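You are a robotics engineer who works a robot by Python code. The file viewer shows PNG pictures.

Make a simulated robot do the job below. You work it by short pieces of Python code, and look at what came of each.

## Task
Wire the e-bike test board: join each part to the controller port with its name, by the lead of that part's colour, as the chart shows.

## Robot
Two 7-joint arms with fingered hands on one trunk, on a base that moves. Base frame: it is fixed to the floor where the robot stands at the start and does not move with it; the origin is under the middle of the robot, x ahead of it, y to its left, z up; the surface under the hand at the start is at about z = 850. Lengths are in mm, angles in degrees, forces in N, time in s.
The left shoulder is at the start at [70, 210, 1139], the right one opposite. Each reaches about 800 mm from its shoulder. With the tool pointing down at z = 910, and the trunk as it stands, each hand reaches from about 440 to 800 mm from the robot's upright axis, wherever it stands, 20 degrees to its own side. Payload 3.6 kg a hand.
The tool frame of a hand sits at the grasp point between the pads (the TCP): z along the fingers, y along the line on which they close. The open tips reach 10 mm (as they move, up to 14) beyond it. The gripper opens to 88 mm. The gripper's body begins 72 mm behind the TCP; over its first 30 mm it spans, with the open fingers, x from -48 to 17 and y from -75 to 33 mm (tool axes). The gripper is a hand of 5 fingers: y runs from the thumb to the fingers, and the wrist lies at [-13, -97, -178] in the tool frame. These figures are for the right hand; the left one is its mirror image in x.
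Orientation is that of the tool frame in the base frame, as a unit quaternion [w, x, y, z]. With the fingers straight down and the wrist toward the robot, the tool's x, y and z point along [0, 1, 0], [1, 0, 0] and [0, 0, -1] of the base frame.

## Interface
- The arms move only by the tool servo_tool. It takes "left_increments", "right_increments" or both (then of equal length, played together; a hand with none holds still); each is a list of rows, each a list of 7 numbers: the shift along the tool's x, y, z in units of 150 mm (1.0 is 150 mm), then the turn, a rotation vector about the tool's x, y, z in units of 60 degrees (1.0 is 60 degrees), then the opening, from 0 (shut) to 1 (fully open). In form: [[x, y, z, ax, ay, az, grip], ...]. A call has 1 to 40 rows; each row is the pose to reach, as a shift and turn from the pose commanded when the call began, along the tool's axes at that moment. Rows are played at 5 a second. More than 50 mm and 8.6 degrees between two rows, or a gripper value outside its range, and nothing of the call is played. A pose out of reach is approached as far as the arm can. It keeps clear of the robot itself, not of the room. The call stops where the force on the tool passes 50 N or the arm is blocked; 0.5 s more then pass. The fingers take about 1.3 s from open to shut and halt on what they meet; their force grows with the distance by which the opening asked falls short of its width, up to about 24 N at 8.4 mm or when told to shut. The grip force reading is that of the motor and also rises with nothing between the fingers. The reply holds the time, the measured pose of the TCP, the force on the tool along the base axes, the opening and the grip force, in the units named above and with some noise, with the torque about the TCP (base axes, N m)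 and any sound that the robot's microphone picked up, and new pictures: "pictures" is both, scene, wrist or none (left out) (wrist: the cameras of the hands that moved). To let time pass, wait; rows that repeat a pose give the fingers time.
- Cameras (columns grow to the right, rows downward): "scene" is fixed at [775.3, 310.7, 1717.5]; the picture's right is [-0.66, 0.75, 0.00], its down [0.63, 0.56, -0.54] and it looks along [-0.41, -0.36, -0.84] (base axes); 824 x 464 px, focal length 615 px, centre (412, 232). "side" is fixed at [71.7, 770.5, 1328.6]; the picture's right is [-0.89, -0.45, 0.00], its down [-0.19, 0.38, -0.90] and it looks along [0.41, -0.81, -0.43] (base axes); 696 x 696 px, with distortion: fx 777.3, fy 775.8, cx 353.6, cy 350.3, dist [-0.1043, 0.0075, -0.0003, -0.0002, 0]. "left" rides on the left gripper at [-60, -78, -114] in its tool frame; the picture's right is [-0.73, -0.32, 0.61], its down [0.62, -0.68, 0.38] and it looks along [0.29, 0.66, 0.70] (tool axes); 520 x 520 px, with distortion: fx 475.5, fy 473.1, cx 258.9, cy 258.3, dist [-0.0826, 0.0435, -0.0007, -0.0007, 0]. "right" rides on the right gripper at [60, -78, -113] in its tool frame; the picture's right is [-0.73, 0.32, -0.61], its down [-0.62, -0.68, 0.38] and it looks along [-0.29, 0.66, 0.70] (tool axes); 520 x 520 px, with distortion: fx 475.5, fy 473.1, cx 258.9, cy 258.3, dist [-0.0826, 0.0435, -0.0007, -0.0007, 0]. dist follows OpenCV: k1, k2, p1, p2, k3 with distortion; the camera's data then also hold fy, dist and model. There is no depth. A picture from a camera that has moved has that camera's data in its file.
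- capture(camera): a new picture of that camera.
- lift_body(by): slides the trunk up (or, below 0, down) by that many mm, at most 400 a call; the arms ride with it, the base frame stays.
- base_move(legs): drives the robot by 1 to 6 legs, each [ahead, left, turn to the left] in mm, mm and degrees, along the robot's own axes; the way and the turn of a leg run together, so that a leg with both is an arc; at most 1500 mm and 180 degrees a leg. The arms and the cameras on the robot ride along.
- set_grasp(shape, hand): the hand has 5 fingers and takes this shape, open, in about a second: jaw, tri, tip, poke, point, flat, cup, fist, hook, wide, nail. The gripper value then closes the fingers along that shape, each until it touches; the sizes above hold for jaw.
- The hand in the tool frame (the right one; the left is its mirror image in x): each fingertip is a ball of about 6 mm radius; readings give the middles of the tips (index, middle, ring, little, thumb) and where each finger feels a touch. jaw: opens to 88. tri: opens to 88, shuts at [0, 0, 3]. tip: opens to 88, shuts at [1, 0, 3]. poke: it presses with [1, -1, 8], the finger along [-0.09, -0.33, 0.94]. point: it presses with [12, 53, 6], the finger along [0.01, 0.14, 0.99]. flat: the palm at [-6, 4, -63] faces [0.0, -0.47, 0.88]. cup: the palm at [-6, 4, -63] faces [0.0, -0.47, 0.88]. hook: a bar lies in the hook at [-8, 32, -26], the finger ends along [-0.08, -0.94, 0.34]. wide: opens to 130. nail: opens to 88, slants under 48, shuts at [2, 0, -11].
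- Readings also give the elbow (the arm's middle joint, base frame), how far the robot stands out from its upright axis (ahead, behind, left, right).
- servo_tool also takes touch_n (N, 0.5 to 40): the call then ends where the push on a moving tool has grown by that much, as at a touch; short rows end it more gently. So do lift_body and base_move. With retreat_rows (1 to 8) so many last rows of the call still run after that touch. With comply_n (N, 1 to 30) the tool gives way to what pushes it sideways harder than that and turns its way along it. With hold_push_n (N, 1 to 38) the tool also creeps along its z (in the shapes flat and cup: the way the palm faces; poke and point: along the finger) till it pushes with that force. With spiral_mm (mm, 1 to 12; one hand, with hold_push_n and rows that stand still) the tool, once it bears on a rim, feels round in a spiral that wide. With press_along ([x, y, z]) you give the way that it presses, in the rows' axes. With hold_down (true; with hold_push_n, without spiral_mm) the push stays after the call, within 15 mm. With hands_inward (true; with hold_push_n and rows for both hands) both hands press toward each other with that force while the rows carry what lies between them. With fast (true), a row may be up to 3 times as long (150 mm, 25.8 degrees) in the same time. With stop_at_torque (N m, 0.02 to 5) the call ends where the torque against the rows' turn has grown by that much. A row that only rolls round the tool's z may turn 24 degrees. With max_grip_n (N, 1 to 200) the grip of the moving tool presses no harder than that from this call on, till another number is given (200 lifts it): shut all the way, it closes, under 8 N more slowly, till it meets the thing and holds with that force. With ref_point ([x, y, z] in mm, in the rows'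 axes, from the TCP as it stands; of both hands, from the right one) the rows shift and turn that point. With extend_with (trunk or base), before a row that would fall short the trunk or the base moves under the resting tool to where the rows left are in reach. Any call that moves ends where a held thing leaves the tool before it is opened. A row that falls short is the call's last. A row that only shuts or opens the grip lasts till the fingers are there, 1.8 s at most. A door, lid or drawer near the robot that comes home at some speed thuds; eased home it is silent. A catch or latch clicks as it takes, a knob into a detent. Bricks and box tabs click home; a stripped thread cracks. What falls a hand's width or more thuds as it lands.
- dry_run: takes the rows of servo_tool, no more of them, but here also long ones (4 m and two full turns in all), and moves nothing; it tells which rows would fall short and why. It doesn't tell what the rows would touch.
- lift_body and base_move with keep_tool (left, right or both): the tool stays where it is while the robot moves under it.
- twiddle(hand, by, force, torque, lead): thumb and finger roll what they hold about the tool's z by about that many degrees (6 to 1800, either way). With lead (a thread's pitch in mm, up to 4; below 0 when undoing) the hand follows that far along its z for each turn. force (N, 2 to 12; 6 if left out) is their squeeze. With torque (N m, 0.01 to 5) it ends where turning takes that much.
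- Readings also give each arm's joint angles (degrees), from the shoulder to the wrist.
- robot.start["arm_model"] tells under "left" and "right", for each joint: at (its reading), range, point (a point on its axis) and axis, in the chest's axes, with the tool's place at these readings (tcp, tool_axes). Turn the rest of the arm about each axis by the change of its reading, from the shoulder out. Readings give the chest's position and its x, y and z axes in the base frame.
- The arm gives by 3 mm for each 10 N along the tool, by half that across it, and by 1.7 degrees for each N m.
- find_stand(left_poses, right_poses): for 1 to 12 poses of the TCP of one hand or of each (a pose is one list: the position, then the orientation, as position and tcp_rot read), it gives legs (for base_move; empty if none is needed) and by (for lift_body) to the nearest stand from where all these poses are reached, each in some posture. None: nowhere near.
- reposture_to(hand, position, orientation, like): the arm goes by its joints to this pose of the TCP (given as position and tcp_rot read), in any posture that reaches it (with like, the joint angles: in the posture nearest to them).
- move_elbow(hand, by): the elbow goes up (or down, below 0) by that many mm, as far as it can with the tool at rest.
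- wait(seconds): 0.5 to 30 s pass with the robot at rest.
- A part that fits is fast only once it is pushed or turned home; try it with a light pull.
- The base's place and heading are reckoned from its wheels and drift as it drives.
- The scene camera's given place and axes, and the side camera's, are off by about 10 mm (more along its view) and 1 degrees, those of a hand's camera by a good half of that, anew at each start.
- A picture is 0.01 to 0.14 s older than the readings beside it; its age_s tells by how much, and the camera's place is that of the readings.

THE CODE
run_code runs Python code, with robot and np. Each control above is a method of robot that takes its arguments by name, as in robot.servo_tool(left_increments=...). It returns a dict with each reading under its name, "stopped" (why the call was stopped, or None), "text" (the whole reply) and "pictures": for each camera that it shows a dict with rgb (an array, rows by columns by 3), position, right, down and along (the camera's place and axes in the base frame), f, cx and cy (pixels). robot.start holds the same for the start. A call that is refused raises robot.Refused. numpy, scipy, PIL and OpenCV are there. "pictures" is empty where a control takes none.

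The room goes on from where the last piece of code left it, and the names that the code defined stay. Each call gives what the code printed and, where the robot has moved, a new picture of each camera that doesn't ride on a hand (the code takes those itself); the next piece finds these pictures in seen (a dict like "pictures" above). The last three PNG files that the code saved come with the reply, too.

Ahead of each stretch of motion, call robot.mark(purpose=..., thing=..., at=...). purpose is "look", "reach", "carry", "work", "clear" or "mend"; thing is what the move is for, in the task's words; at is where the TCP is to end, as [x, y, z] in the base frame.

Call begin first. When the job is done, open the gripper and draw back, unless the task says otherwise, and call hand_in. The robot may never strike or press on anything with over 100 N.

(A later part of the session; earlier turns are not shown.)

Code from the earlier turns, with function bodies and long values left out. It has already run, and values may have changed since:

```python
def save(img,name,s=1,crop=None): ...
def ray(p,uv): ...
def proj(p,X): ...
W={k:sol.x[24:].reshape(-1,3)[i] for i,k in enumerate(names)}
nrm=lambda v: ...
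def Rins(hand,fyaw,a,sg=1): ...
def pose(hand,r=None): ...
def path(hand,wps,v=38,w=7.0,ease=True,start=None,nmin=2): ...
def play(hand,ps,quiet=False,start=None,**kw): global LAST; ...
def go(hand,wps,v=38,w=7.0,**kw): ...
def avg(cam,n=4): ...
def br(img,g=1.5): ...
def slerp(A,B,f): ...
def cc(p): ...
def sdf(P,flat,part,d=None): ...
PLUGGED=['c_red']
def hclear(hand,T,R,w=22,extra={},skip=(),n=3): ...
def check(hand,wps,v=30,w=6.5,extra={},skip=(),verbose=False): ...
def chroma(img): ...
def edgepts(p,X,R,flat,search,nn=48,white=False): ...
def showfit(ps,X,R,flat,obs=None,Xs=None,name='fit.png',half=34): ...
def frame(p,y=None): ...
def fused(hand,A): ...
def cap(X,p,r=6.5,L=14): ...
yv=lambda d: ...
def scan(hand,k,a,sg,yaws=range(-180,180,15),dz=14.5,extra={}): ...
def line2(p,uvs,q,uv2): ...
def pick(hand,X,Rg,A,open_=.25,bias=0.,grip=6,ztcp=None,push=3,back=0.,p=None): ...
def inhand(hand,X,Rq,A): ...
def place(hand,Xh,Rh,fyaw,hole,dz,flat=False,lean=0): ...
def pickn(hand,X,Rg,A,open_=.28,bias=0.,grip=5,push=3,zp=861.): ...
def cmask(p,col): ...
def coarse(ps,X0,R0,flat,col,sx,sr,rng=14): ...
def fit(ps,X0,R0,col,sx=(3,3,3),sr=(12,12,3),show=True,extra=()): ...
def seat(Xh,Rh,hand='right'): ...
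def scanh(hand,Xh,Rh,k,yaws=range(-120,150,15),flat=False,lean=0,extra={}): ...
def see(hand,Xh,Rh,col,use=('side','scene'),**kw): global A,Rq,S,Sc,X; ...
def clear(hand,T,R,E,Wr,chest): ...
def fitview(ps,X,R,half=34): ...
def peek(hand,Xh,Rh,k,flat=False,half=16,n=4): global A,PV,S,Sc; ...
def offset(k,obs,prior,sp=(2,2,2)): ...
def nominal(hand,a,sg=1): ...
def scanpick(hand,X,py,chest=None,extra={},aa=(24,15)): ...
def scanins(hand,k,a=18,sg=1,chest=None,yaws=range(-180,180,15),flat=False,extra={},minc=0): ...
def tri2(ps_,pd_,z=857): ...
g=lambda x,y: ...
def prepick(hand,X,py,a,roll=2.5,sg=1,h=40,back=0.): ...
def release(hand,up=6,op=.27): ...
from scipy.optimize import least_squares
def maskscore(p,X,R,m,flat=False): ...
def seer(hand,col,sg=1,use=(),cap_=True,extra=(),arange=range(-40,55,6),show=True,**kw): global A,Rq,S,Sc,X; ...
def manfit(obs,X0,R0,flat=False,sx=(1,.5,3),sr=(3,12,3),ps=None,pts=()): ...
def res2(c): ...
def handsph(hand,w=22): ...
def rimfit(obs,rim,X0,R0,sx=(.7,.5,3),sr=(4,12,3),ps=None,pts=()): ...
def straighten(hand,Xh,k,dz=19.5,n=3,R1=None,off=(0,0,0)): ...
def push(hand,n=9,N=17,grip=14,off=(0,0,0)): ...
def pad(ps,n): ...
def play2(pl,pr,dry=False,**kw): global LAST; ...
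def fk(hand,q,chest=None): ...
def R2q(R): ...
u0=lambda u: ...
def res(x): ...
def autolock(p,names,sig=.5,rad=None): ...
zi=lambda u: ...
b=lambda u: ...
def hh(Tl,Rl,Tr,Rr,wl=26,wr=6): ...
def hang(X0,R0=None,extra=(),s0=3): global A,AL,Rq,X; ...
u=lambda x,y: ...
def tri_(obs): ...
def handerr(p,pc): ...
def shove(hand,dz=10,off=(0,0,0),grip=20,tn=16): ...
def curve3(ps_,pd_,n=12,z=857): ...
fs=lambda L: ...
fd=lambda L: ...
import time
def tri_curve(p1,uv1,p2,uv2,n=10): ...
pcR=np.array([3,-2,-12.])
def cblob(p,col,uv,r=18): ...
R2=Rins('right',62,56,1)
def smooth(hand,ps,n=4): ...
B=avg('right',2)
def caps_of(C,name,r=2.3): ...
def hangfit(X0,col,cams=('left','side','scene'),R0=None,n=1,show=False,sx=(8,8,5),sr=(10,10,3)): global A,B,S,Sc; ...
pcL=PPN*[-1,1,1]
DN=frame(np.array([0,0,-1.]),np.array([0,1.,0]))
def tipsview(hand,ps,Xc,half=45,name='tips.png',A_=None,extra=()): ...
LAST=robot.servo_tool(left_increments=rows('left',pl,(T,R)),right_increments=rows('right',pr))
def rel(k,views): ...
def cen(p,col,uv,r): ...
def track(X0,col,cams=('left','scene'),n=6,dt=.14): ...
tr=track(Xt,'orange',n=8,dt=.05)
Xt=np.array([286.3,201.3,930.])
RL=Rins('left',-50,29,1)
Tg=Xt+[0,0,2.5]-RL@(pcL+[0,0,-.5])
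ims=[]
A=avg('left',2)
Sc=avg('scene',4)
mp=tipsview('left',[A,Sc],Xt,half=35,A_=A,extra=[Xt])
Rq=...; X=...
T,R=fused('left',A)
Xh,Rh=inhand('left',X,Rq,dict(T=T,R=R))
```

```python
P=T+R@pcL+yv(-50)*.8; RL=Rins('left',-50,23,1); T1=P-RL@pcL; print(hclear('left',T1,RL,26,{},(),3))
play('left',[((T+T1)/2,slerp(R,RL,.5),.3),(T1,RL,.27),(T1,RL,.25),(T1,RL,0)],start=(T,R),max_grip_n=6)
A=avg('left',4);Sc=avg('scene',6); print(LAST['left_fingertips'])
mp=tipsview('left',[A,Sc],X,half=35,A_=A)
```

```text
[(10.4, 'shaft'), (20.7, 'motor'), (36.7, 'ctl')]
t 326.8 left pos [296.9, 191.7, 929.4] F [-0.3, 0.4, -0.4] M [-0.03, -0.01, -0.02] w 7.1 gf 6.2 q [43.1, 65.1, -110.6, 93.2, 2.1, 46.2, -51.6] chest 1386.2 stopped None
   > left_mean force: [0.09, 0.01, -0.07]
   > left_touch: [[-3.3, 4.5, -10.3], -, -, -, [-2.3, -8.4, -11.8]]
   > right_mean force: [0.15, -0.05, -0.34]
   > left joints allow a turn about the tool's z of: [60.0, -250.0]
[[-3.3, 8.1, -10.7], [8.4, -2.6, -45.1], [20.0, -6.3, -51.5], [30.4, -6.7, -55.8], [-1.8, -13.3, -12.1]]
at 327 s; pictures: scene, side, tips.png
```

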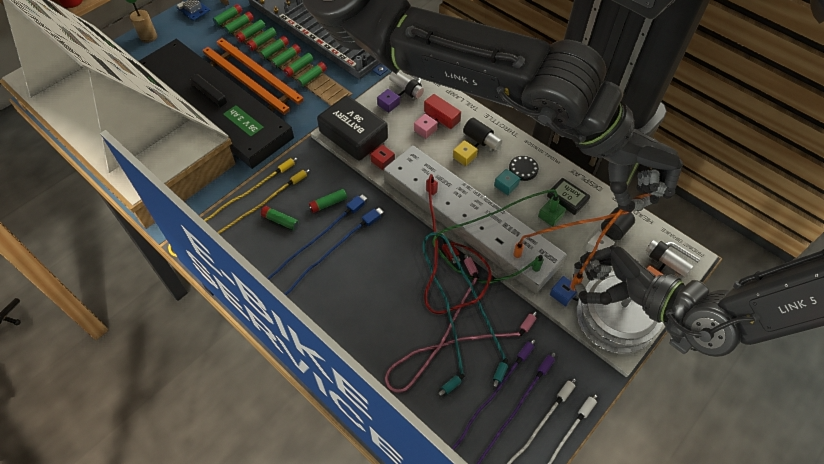

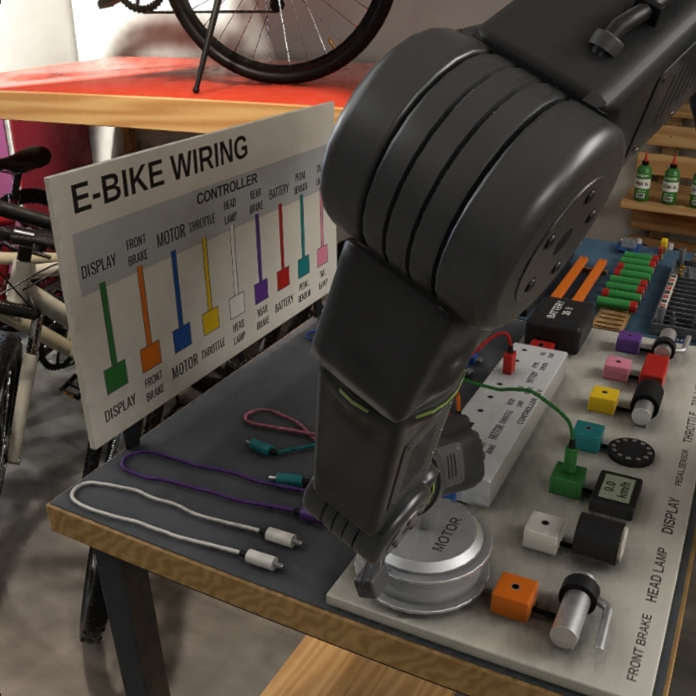

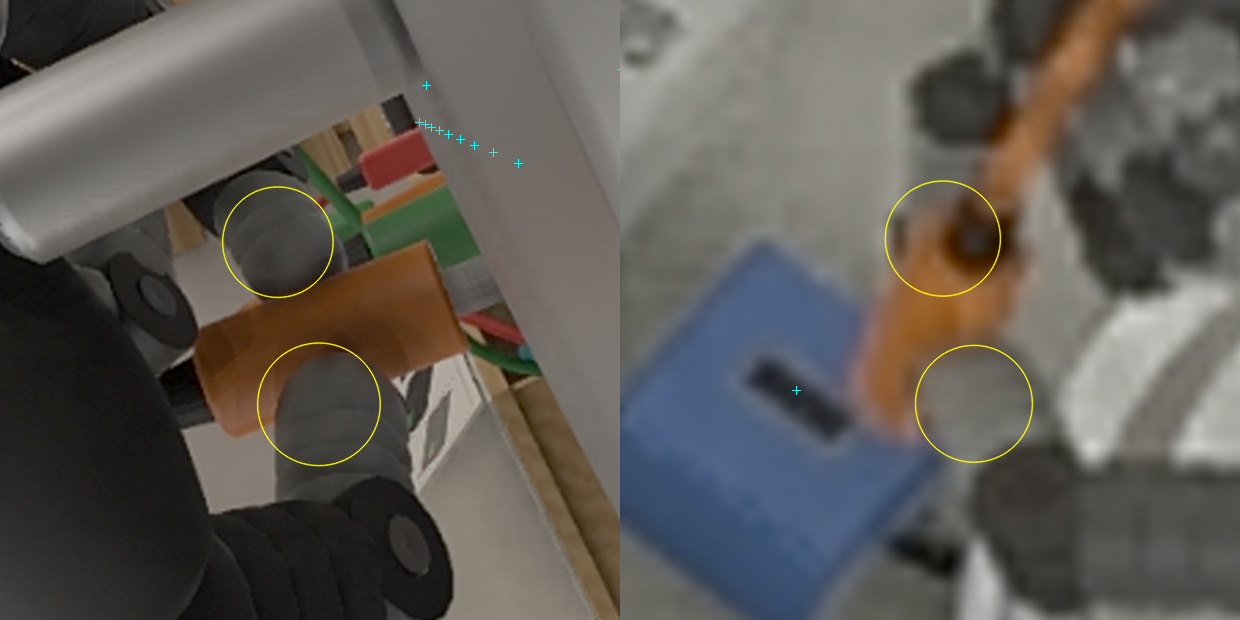

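```python
X,Rq=manfit([(A,'b',[mp[0](*u) for u in[(215,322),(300,291),(420,246),(245,434),(420,369),(460,353),(450,300),(205,385)]]),(Sc,'b',[mp[1](*u) for u in[(860,350),(900,255),(1012,300),(885,432)]])],X,DN,sx=(3,3,3),sr=(5,7,3),ps=[A,Sc],pts=[(Sc,mp[1](975,240),-18,.5)])
T,R=fused('left',A); Xh,Rh=inhand('left',X,Rq,dict(T=T,R=R)); seat(Xh,Rh,'left'); print(Xh,Rh[:,2])
k='p_orange'; R1=Rins('left',-35,29,1); ball=Xh+21.3*Rh[:,2]; T1=W[k]+[0,0,8]-R1@ball
wl=[(T+[-12,0,14],R,0),(np.array([235,207,946])-R1@Xh,slerp(R,R1,.6),0),(np.array([183,265,938])-R1@Xh,R1,0),(T1,R1,0)]
check('left',wl,22,5,skip=(k,)); print(hclear('left',T1-[0,0,17],R1,10,{},(k,),3))
wr=[(np.array([235,222,1112])-R2@pcR,R2,0),(np.array([200,245,1072])-R2@pcR,R2,0)]; check('right',wr,13)
```

```text
manfit [-3.85  0.8  -0.05  3.   -5.34  0.04] res [-1.  -1.5 -1.5 -1.7 -0.6 -1.  -0.7 -7.6 -3.7 -0.7 -0.3 -2.8 -0.7  1.9] X [296.4  200.22 930.56] axis [ 0.09 -0.05 -0.99] tip [298.63 198.97 906.7 ]
a 28.5 tips along pin [-1.18 -2.5 ] plug axis beyond tips [3.75 4.63]
[-2.11 -4.17 -6.84] [-0.88 -0.03  0.48]
margin [34, 37, 39, 37, 37, 38, 38, 37, 35, 35]
clear [((15.0, 'shaft'), 0), ((19.9, 'shaft'), 1), ((23.2, 'fb'), 9), ((23.2, 'shaft'), 2)]
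10 every row is in reach
[(7.2, 'fb'), (25.9, 'motor'), (32.5, 'board')]
margin [24, 23, 23, 22, 21, 20, 19, 19, 18]
clear [((145.6, 'shaft'), 8), ((147.7, 'shaft'), 7), ((152.6, 'shaft'), 6), ((159.6, 'shaft'), 5)]
9 every row is in reach
at 327 s; pictures: scene, side, fit.png
```

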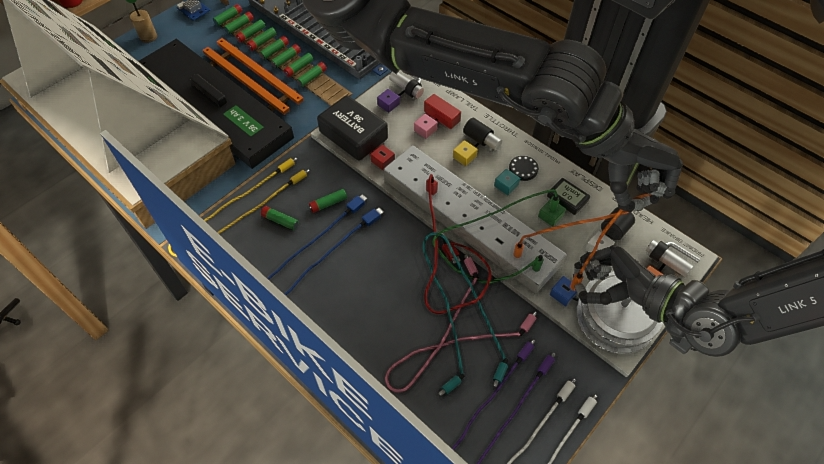

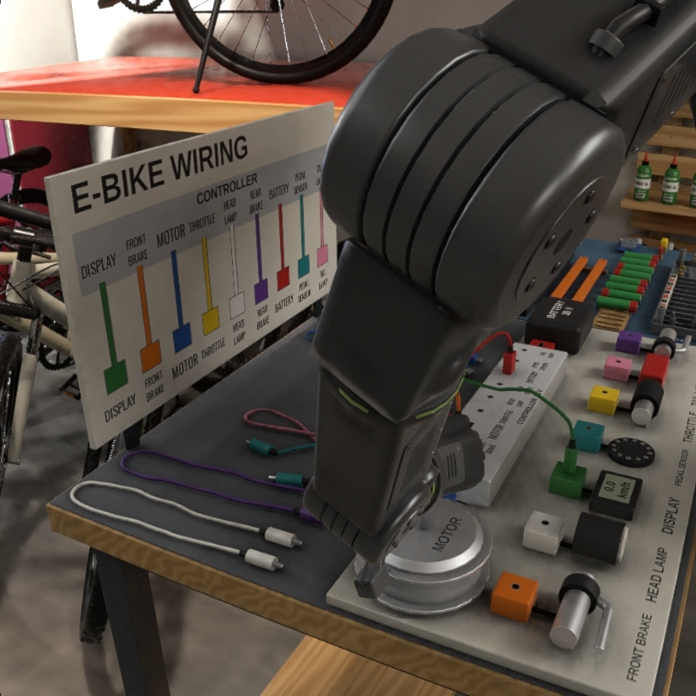

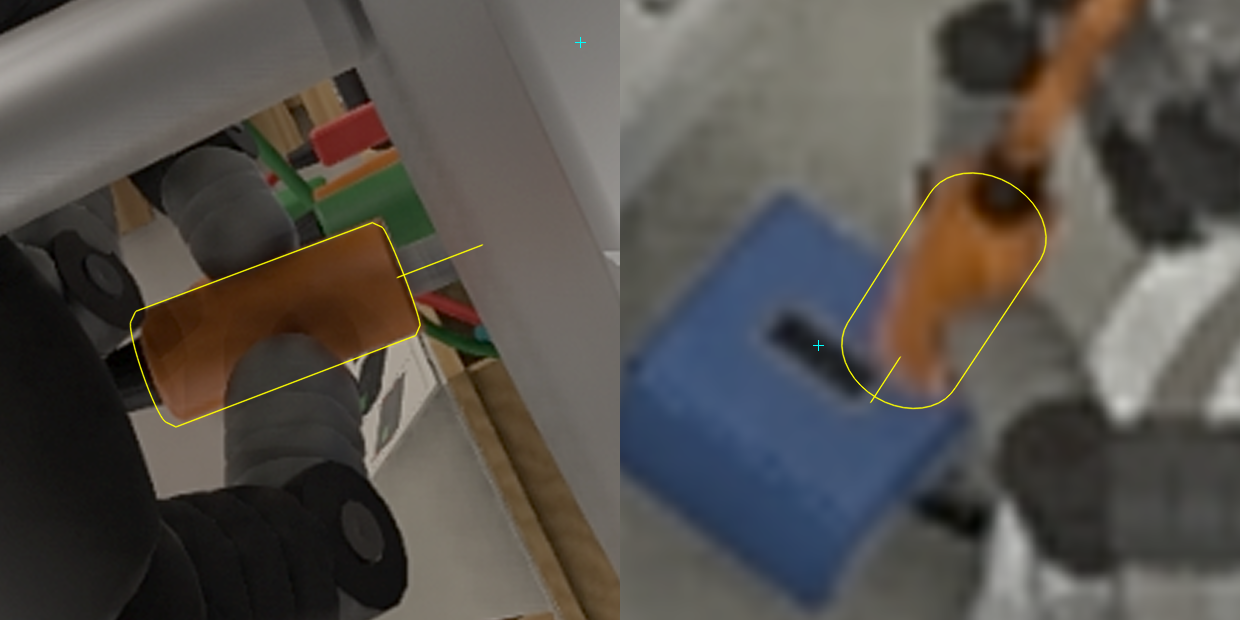

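```python
T,R=fused('left',A); T1=T+yv(-50)*3.0+[0,0,1]
robot.mark(purpose='mend',thing='orange plug (deeper pinch)',at=list(T1.round()))
play('left',[(T,R,.19),(T1,R,.19),(T1,R,.19),(T1,R,.19),(T1,R,0)],start=(T,R),max_grip_n=6)
A=avg('left',4);Sc=avg('scene',6); print(LAST['left_fingertips'])
mp=tipsview('left',[A,Sc],X,half=35,A_=A)
```

```text
t 329.3 left pos [297.1, 188.3, 929.5] F [0.5, -0.3, -0.4] M [-0.02, 0.0, 0.0] w 9.2 gf 5.5 q [43.3, 64.9, -110.5, 93.4, 2.0, 45.9, -51.3] chest 1386.2 stopped None
   > left_mean force: [0.27, 0.23, -0.14]
   > left_touch: [[-3.1, 5.8, -10.3], -, -, -, [-1.9, -7.7, -10.9]]
   > right_mean force: [0.25, 0.06, -0.18]
   > left joints allow a turn about the tool's z of: [60.0, -250.0]
[[-2.6, 9.3, -11.2], [7.2, -2.5, -43.2], [20.1, -6.3, -49.0], [30.4, -7.6, -53.8], [-3.1, -11.4, -12.4]]
at 329 s; pictures: scene, side, tips.png
```

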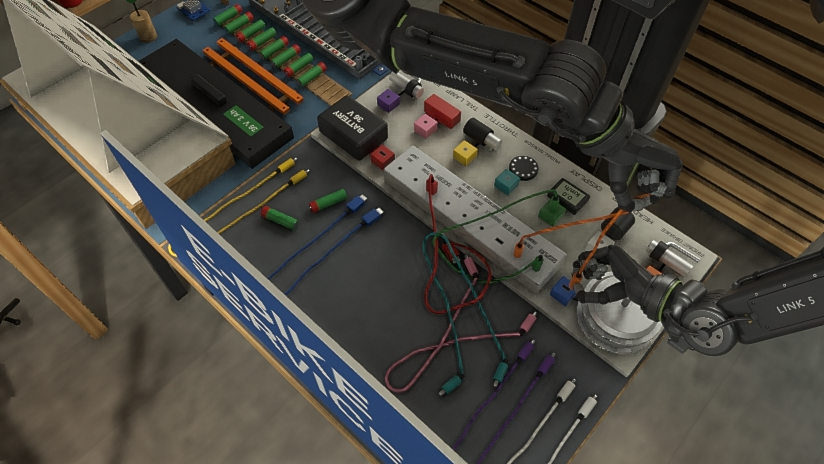

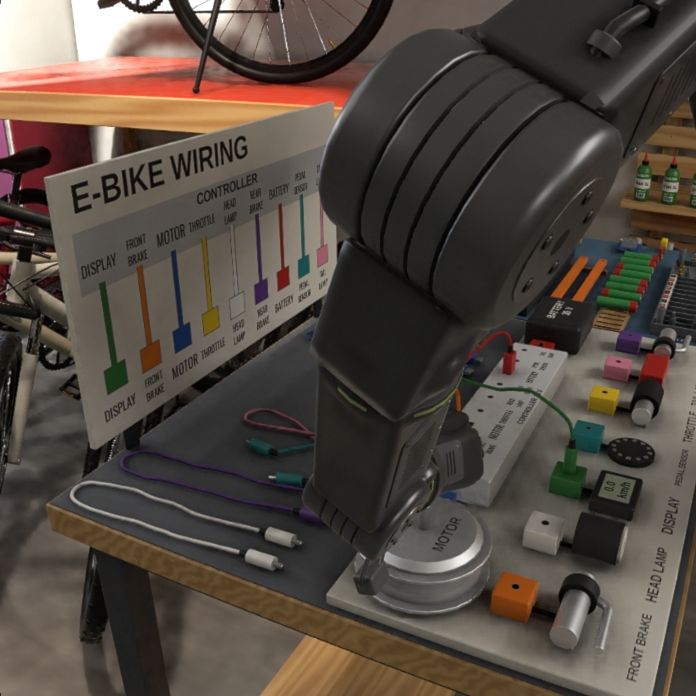

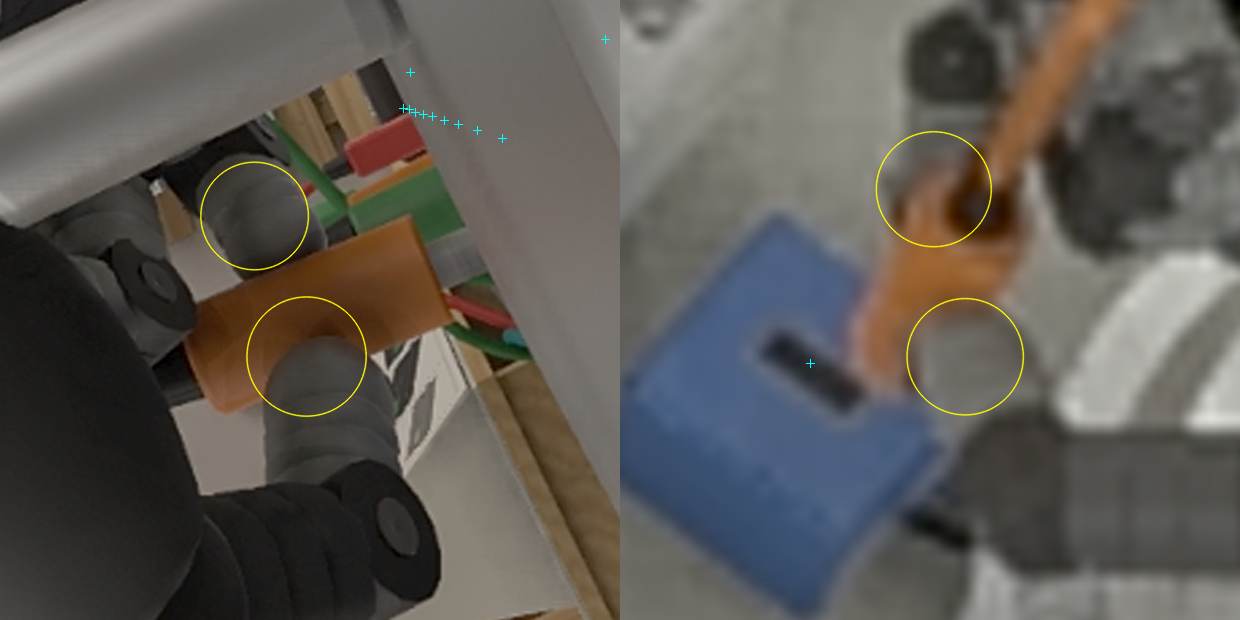

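```python
X,Rq=manfit([(A,'b',[mp[0](*u) for u in[(205,299),(300,262),(400,219),(235,410),(400,343),(445,326),(432,272)]]),(Sc,'b',[mp[1](*u) for u in[(860,310),(900,220),(1018,260),(880,395)]])],X,DN,sx=(3,3,3),sr=(5,7,3),pts=[(Sc,mp[1](978,208),-18,.5)])
T,R=fused('left',A); Xh,Rh=inhand('left',X,Rq,dict(T=T,R=R)); seat(Xh,Rh,'left'); print(Xh,Rh[:,2])
ball=Xh+21.3*Rh[:,2]; T1=W[k]+[0,0,8]-R1@ball
wl=[(T+[-12,0,14],R,0),(np.array([235,207,946])-R1@Xh,slerp(R,R1,.6),0),(np.array([183,265,938])-R1@Xh,R1,0),(T1,R1,0)]
pl=path('left',wl,20,5); Tr,Rr=pose('right'); n=len(pl)
pr=path('right',wr,11.5); print(n,len(pr))
robot.mark(purpose='carry',thing='orange plug to the front brake',at=list(T1.round()))
play2(pl,pr)
tip=peek('left',Xh,Rh,k,half=24)
```

```text
manfit [-0.85 -0.47 -0.57  1.07 -3.82  0.01] res [-1.3 -2.2 -0.4 -1.2 -1.3 -0.3  0.5 -1.1  0.3 -0.2 -3.7 -1.1  2.6] X [297.25 199.76 931.13] axis [ 0.07 -0.02 -1.  ] tip [298.85 199.31 907.19]
a 26.1 tips along pin [-1.93 -1.33] plug axis beyond tips [1.94 3.57]
[-2.95 -5.16 -8.61] [-0.9  -0.03  0.44]
10 10
t 331.9 left pos [181.8, 269.1, 913.8] F [-0.1, 0.2, -0.7] M [0.02, 0.02, -0.01] w 8.4 gf 5.8 q [22.5, 77.3, -108.3, 97.8, 20.0, 47.1, -73.6] chest 1385.6 stopped None
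   > left_touch: [[-2.9, 4.6, -9.4], -, -, -, [-2.3, -7.4, -10.4]]
   > left joints allow a turn about the tool's z of: [40.0, -50.0]
   > right joints allow a turn about the tool's z of: [90.0, -50.0]
t 331.9 right pos [203.1, 253.2, 1063.8] F [-0.1, 0.7, -0.4] M [0.0, -0.01, 0.03] w 0.0 gf 7.5 q [50.0, -4.3, -92.7, 103.5, 60.6, -51.4, -60.9] chest 1385.6 stopped None
   > left_touch: [[-2.9, 4.6, -9.4], -, -, -, [-2.3, -7.4, -10.4]]
   > left joints allow a turn about the tool's z of: [40.0, -50.0]
   > right joints allow a turn about the tool's z of: [90.0, -50.0]
left [382. 281.] left [313. 320.] side [922. 372.] side [923. 322.] scene [1522.  350.] scene [1574.  324.] pred tip-hole [0.03 1.85 6.32]
at 332 s; pictures: scene, side, peek.png
```

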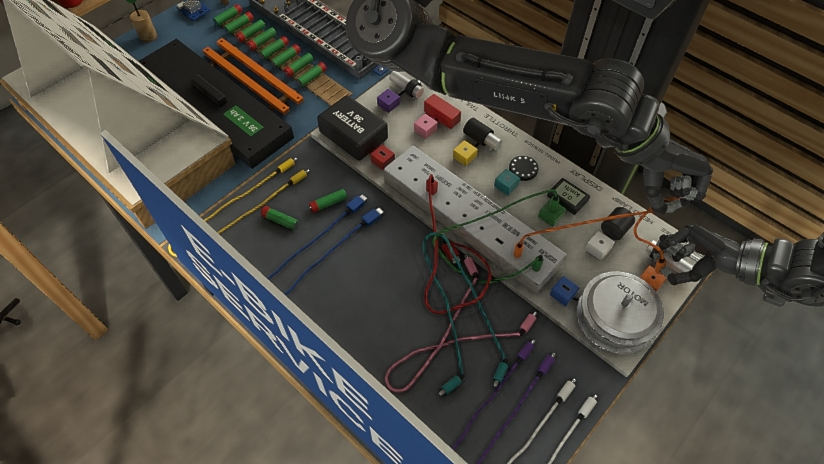

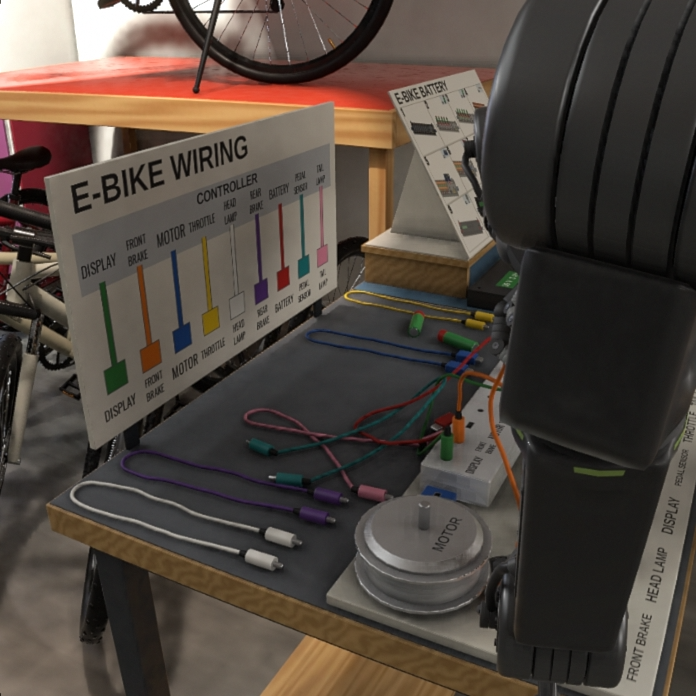

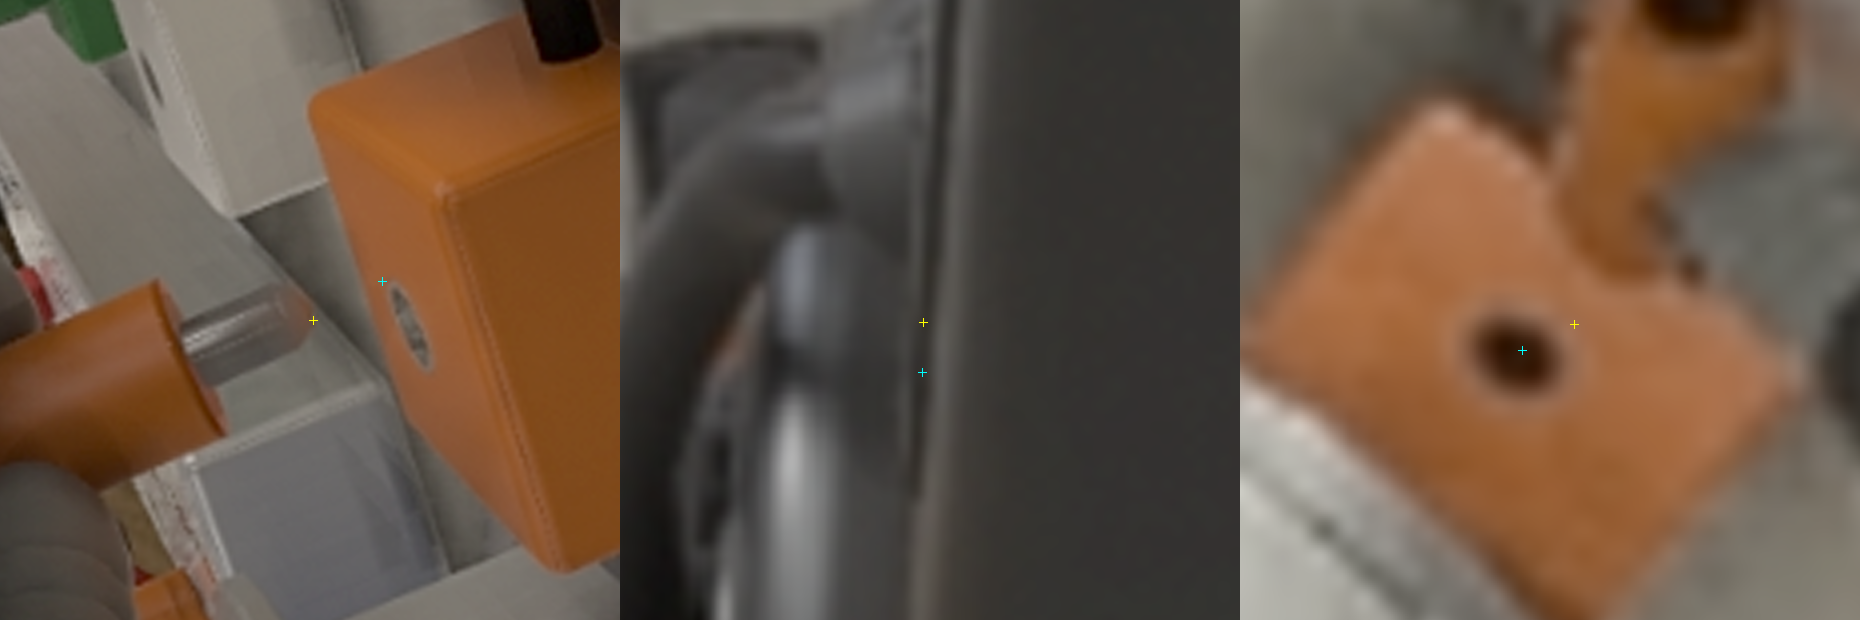

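```python
pv=[x[1] for x in PV]
def tie(p,k,uv):
    """shift a hand picture's place (across its view) so that hole k falls on pixel uv"""
    p.pop('e',None); o,d=ray(cc(p),uv); v=W[k]-o; sh=v-d*(v@d); p['position']=np.array(p['position'])+sh; print('tie',sh.round(1)); return sh
A2=dict(A); sh=tie(A2,k,pv[0](411,327)); print(proj(cc(A2),W['p_white'])-pv[0](152,83))
X0=A['T']+A['R']@Xh+sh
X,Rq=manfit([(A2,'b',[pv[0](*u) for u in[(20,340),(100,305),(150,283),(120,481),(215,440),(205,385)]]),(A2,'p',[pv[0](*u) for u in[(200,315),(255,290),(230,381),(285,354)]]),(Sc,'b',[pv[2](*u) for u in[(1553,170),(1575,70),(1610,280),(1790,60)]])],X0,A['R']@Rh,sx=(3,3,3),sr=(6,8,3),ps=[A2,Sc],pts=[(A2,pv[0](277,319),21.3,.4),(Sc,pv[2](1695,-2),-18,.6)])
print('ball-hole',X+21.3*Rq[:,2]-W[k],'centre',X-W[k])
```

```text
tie [-3.6 -1.8  0.6]
[-1.12 -0.39]
manfit [ 0.18 -0.64  0.14 -2.84  2.63  0.  ] res [-0.2 -0.7 -0.7 -2.6 -1.7 -0.6 -1.8 -1.8 -1.  -1.9 -2.3 -0.5  1.1 -0.2 -0.4  0.1  2.1 -2.3] X [173.81 275.98 915.86] axis [-0.09  0.09 -0.99] tip [171.73 278.17 892.06]
ball-hole [-4.74 -0.02  9.59] centre [-2.9  -1.97 30.72]
at 332 s; pictures: fit.png
```

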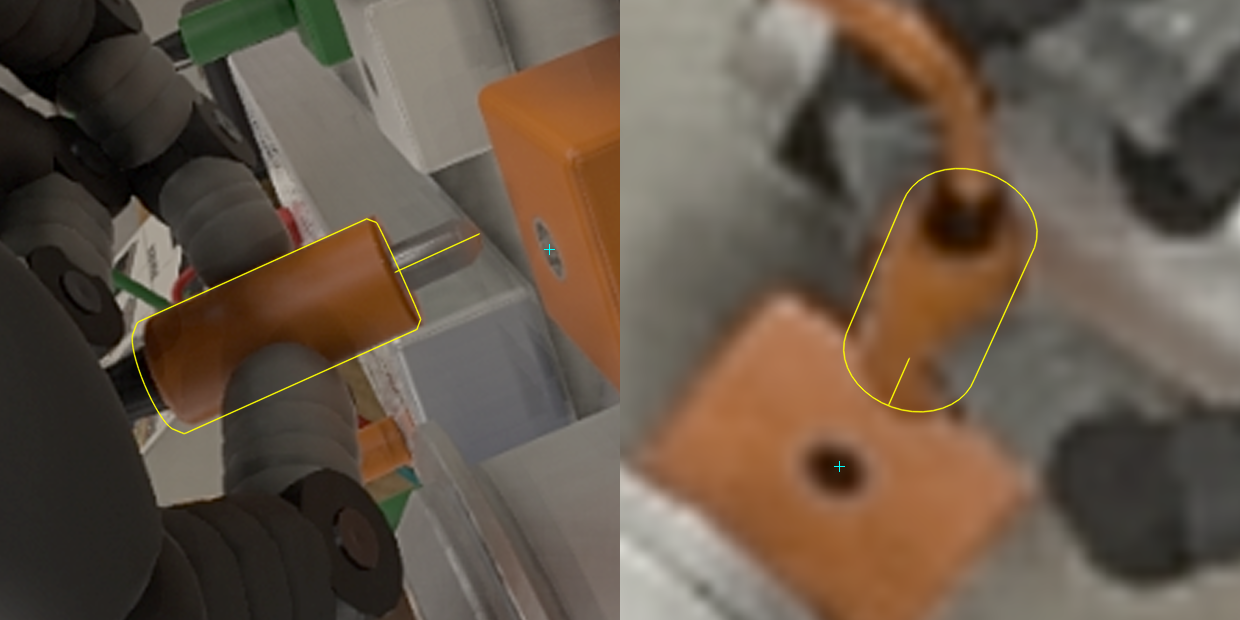

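```python
T,R=fused('left',A); d=X+21.3*Rq[:,2]-W[k]; T1=T-[d[0]-.2,d[1],0]
robot.mark(purpose='work',thing='orange plug into the front-brake socket',at=list((T1-[0,0,17]).round()))
play('left',[(T1+[0,0,-2.5],R,0),(T1+[0,0,-6.5],R,0),(T1+[0,0,-10],R,0),(T1+[0,0,-13],R,0)],start=(T,R),touch_n=2.5)
print('moved',pose('left')[0]-T)
tip=peek('left',Xh,Rh,k,half=30)
```

```text
t 334.0 left pos [187.9, 268.3, 903.2] F [-0.1, -0.3, 0.0] M [-0.02, 0.01, -0.02] w 7.5 gf 6.2 q [24.8, 75.0, -111.0, 95.2, 21.5, 47.8, -74.0] chest 1386.1 stopped stopped in row 4 (left hand): the force on the tool changed by as much as was asked; the commanded pose now lies on the row's line, as far along as the tool got
   > left_touch: [[-2.4, 5.4, -9.7], -, -, -, [-2.1, -6.8, -11.6]]
   > left joints allow a turn about the tool's z of: [50.0, -50.0]
   > stopped in row 4 (left hand): the force on the tool changed by as much as was asked; the commanded pose now lies on the row's line, as far along as the tool got
moved [  4.86  -0.98 -11.  ]
left [368. 287.] left [431. 330.] side [924. 359.] side [852. 381.] scene [1527.  342.] scene [1486.  416.] pred tip-hole [ 6.13  1.05 -4.28]
at 334 s; pictures: scene, side, peek.png
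```

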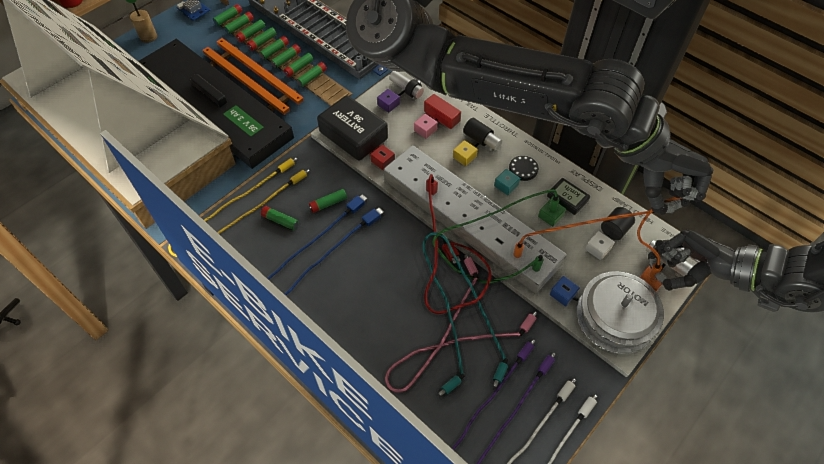

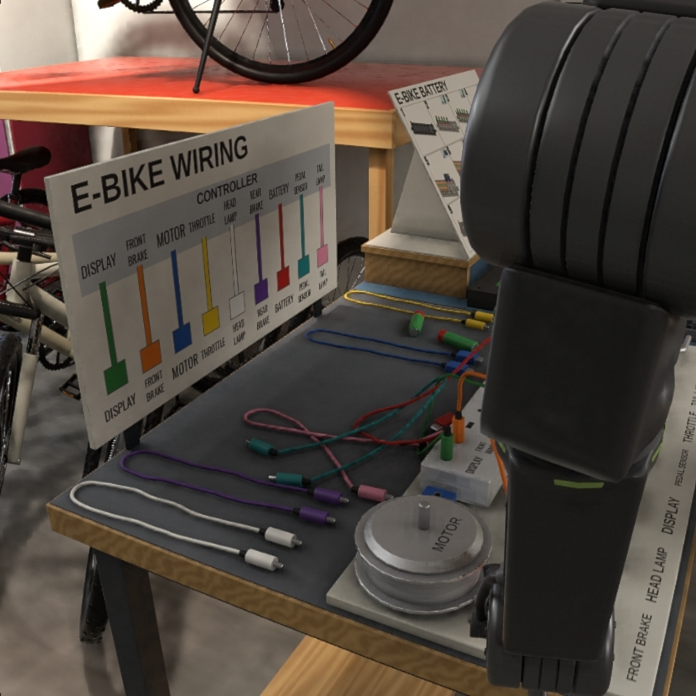

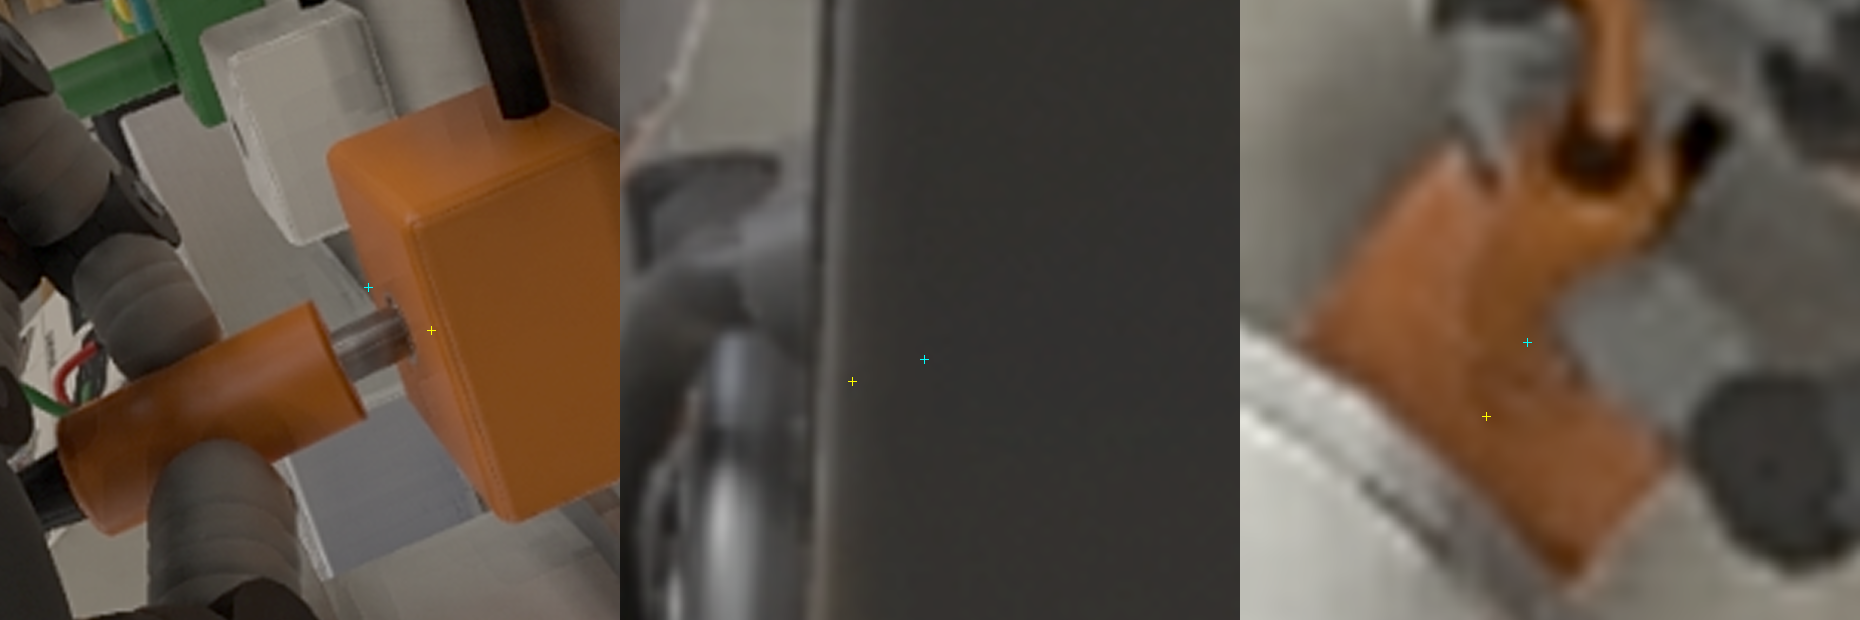

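```python
pv=[x[1] for x in PV]; A2=dict(A); sh=tie(A2,k,pv[0](401,329))
def leanfit(k,obs,pts,depth=3.,ps=None,ax0=(0,0)):
    """plug with its ball in hole k: lean and depth from outline points"""
    rs=[]
    for p,part,uvs in obs:
        q=cc(p)
        for uv in uvs:
            o,d=ray(q,uv); t=(W[k]+[0,0,20]-o)@d; rs.append((o+np.outer(t+np.linspace(-30,30,301),d),part=='b',max(.25,.4*t/p['f'])))
    def mk(x):
        ax=nrm(np.array([-x[0]/20,-x[1]/20,-1.])); return W[k]+[x[3],x[4],0]+ax*(x[2]-24),frame(ax,np.array([0,1.,0]))
    def res(x):
        X_,R_=mk(x); d=[sdf((P-X_)@R_,False,'b' if b else 'p').min()/s for P,b,s in rs]
        e=[(proj(cc(p),X_+L*R_[:,2])-np.array(uv))/s for p,uv,L,s in pts]
        return np.r_[d,np.ravel(e),x[3:]/.3,(x[2]-depth)/3,x[:2]/10]
    s=least_squares(res,[ax0[0]+.01,ax0[1]+.01,depth,.01,.01],loss='soft_l1'); X_,R_=mk(s.x)
    print('lean mm at the middle',s.x[:2].round(1),'depth',s.x[2].round(1),'res',s.fun[:-5].round(1))
    if ps: showfit(ps,X_,R_,False)
    return X_,R_
X,Rq=leanfit(k,[(A2,'b',[pv[0](*u) for u in[(80,405),(230,337),(300,304),(120,533),(300,448),(358,422),(342,360)]])],[(Sc,pv[2](1595,160),-18,.4)],ps=[A2,Sc])
```

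```text
tie [-4.4 -2.1  1.4]
lean mm at the middle [ 2.4 -2.7] depth 2.9 res [-0.1 -1.  -1.  -0.6 -1.2 -0.9 -0.2  0.1 -4.8]
at 334 s; pictures: fit.png
```

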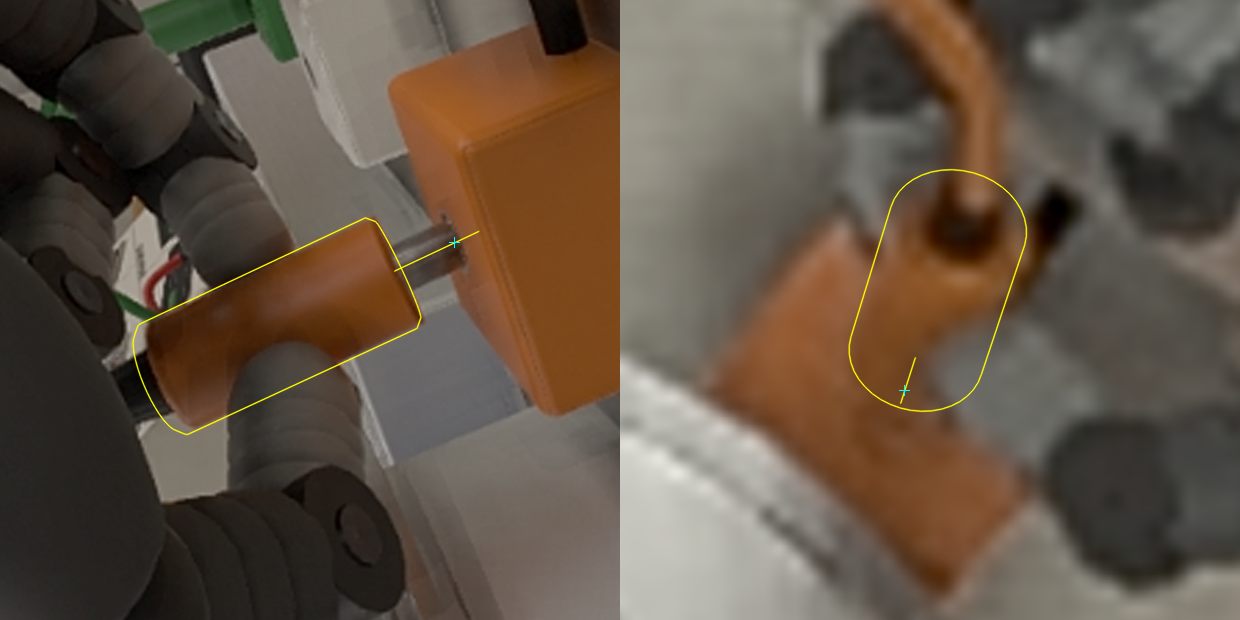

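```python
def home(hand,lean,th=(.7,1.6),half=5.5,dz=9.5,grip=21):
    """ball in the hole: straighten, press half in, shove; th: shifts toward the thumb"""
    T,R=fused(hand,A if hand=='left' else B); t=-R[:,1]*[1,1,0]; T1=T-[lean[0],lean[1],.6]
    play(hand,[(T+(T1-T)*f,R,0) for f in(.5,1)]+[(T1+t*th[0]/2+[0,0,-half/2],R,0),(T1+t*th[0]+[0,0,-half],R,0)],start=(T,R),max_grip_n=9)
    if 'snap' in LAST['text']: return True
    F=np.array(LAST[hand+'_force']); 
    if np.hypot(F[0],F[1])>4.5 or LAST[hand+'_gripper_width']<4.5: print('check first'); return False
    return shove(hand,dz,t*th[1],grip)
ok=home('left',(2.6,-2.6)); print(ok)
tip=peek('left',Xh,Rh,k,half=30)
```

```text
t 335.2 left pos [186.1, 268.8, 900.1] F [-1.0, -0.5, 8.0] M [0.03, 0.05, 0.01] w 7.4 gf 8.3 q [24.1, 74.4, -110.9, 93.8, 21.7, 48.9, -74.3] chest 1386.0 stopped None
   > left_touch: [[-2.8, 5.3, -9.9], -, -, -, [-0.7, -7.2, -11.1]]
   > left joints allow a turn about the tool's z of: [50.0, -50.0]
t 336.3 left pos [185.1, 270.8, 894.3] F [-0.2, -1.5, 15.8] M [0.01, 0.13, 0.05] w 7.1 gf 21.3 q [23.6, 73.1, -110.7, 91.7, 22.0, 50.0, -74.1] chest 1388.0 stopped None
   > left_touch: [[-2.5, 6.0, -8.1], -, -, -, [-2.3, -6.0, -9.6]]
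   > left joints allow a turn about the tool's z of: [50.0, -40.0]
   > heard: snap
[[-2.6, 8.7, -10.1], [7.3, -1.1, -49.6], [21.0, -4.2, -55.4], [30.7, -5.2, -59.4], [-1.0, -10.1, -12.8]]
True
left [368. 287.] left [515. 278.] side [924. 359.] side [864. 479.] scene [1527.  342.] scene [1493.  459.] pred tip-hole [  3.33   3.46 -13.22]
at 336 s; pictures: scene, side, peek.png
```

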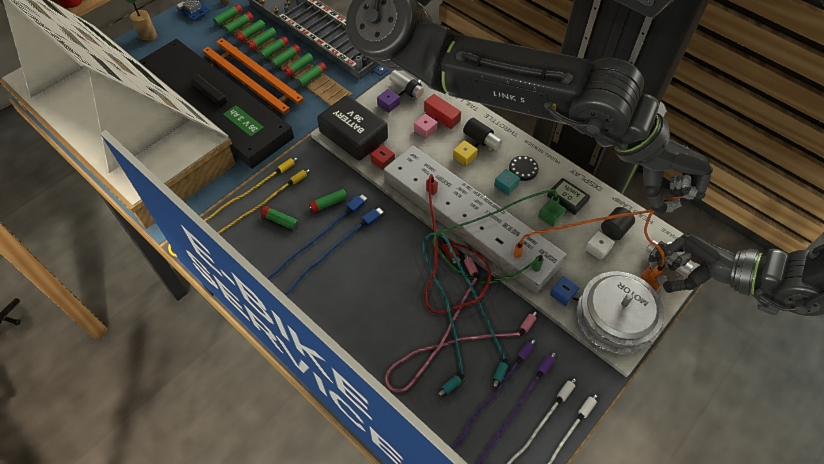

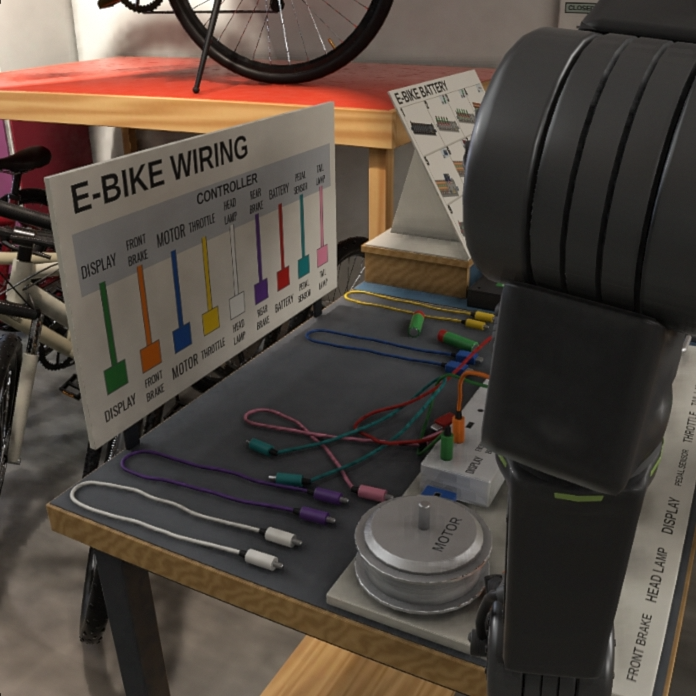

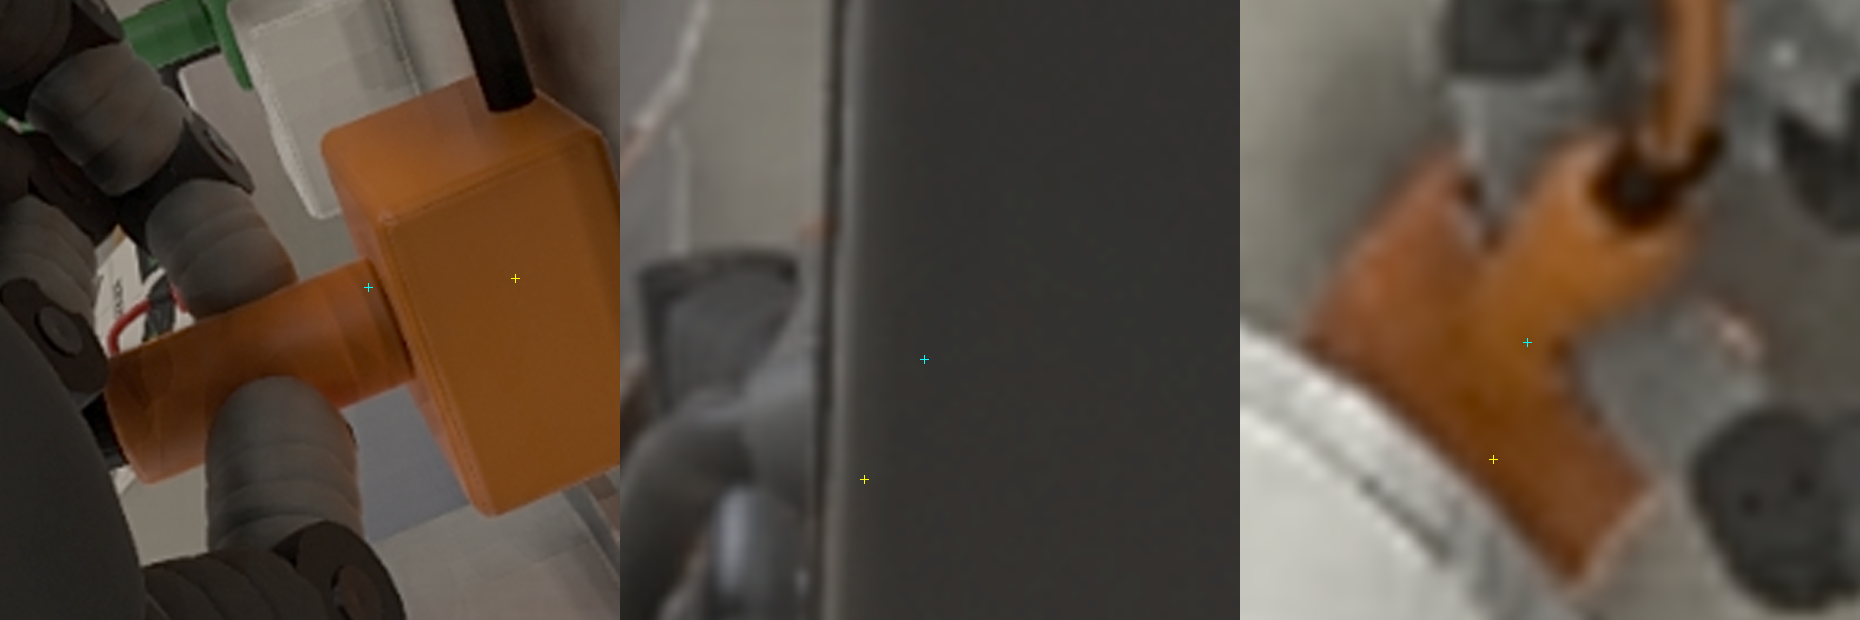

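```python
PLUGGED.append('p_orange')
robot.mark(purpose='clear',thing='orange lead',at=[140,310,985])
release('left',6,.26)
Tl,Rl=pose('left'); f=yv(-35)
wl=[(Tl-f*14+[0,0,14],Rl,.26),(Tl-f*34+[0,0,55],Rl,.3),((165,335,1010),Rl,.3)]
R3=Rins('right',50,75,1)
wr=[(np.array([250,258,1045])-R2@pcR,R2,0),(np.array([292,275,995])-R3@pcR,R3,0)]
check('left',wl,22,5); check('right',wr,16,5)
```

```text
margin [32, 32, 30, 30, 4, 26, 24, 23]
clear [((2.0, 'in_p_orange'), 0), ((13.2, 'in_p_orange'), 1), ((25.4, 'cord_p_orange'), 2), ((38.8, 'cord_p_orange'), 3)]
8 every row is in reach
margin [19, 18, 18, 17, 16, 14, 12, 9, 7, 6]
clear [((56.5, 'shaft'), 9), ((59.8, 'shaft'), 8), ((67.4, 'shaft'), 7), ((77.7, 'shaft'), 6)]
10 every row is in reach
at 338 s; pictures: scene, side
```

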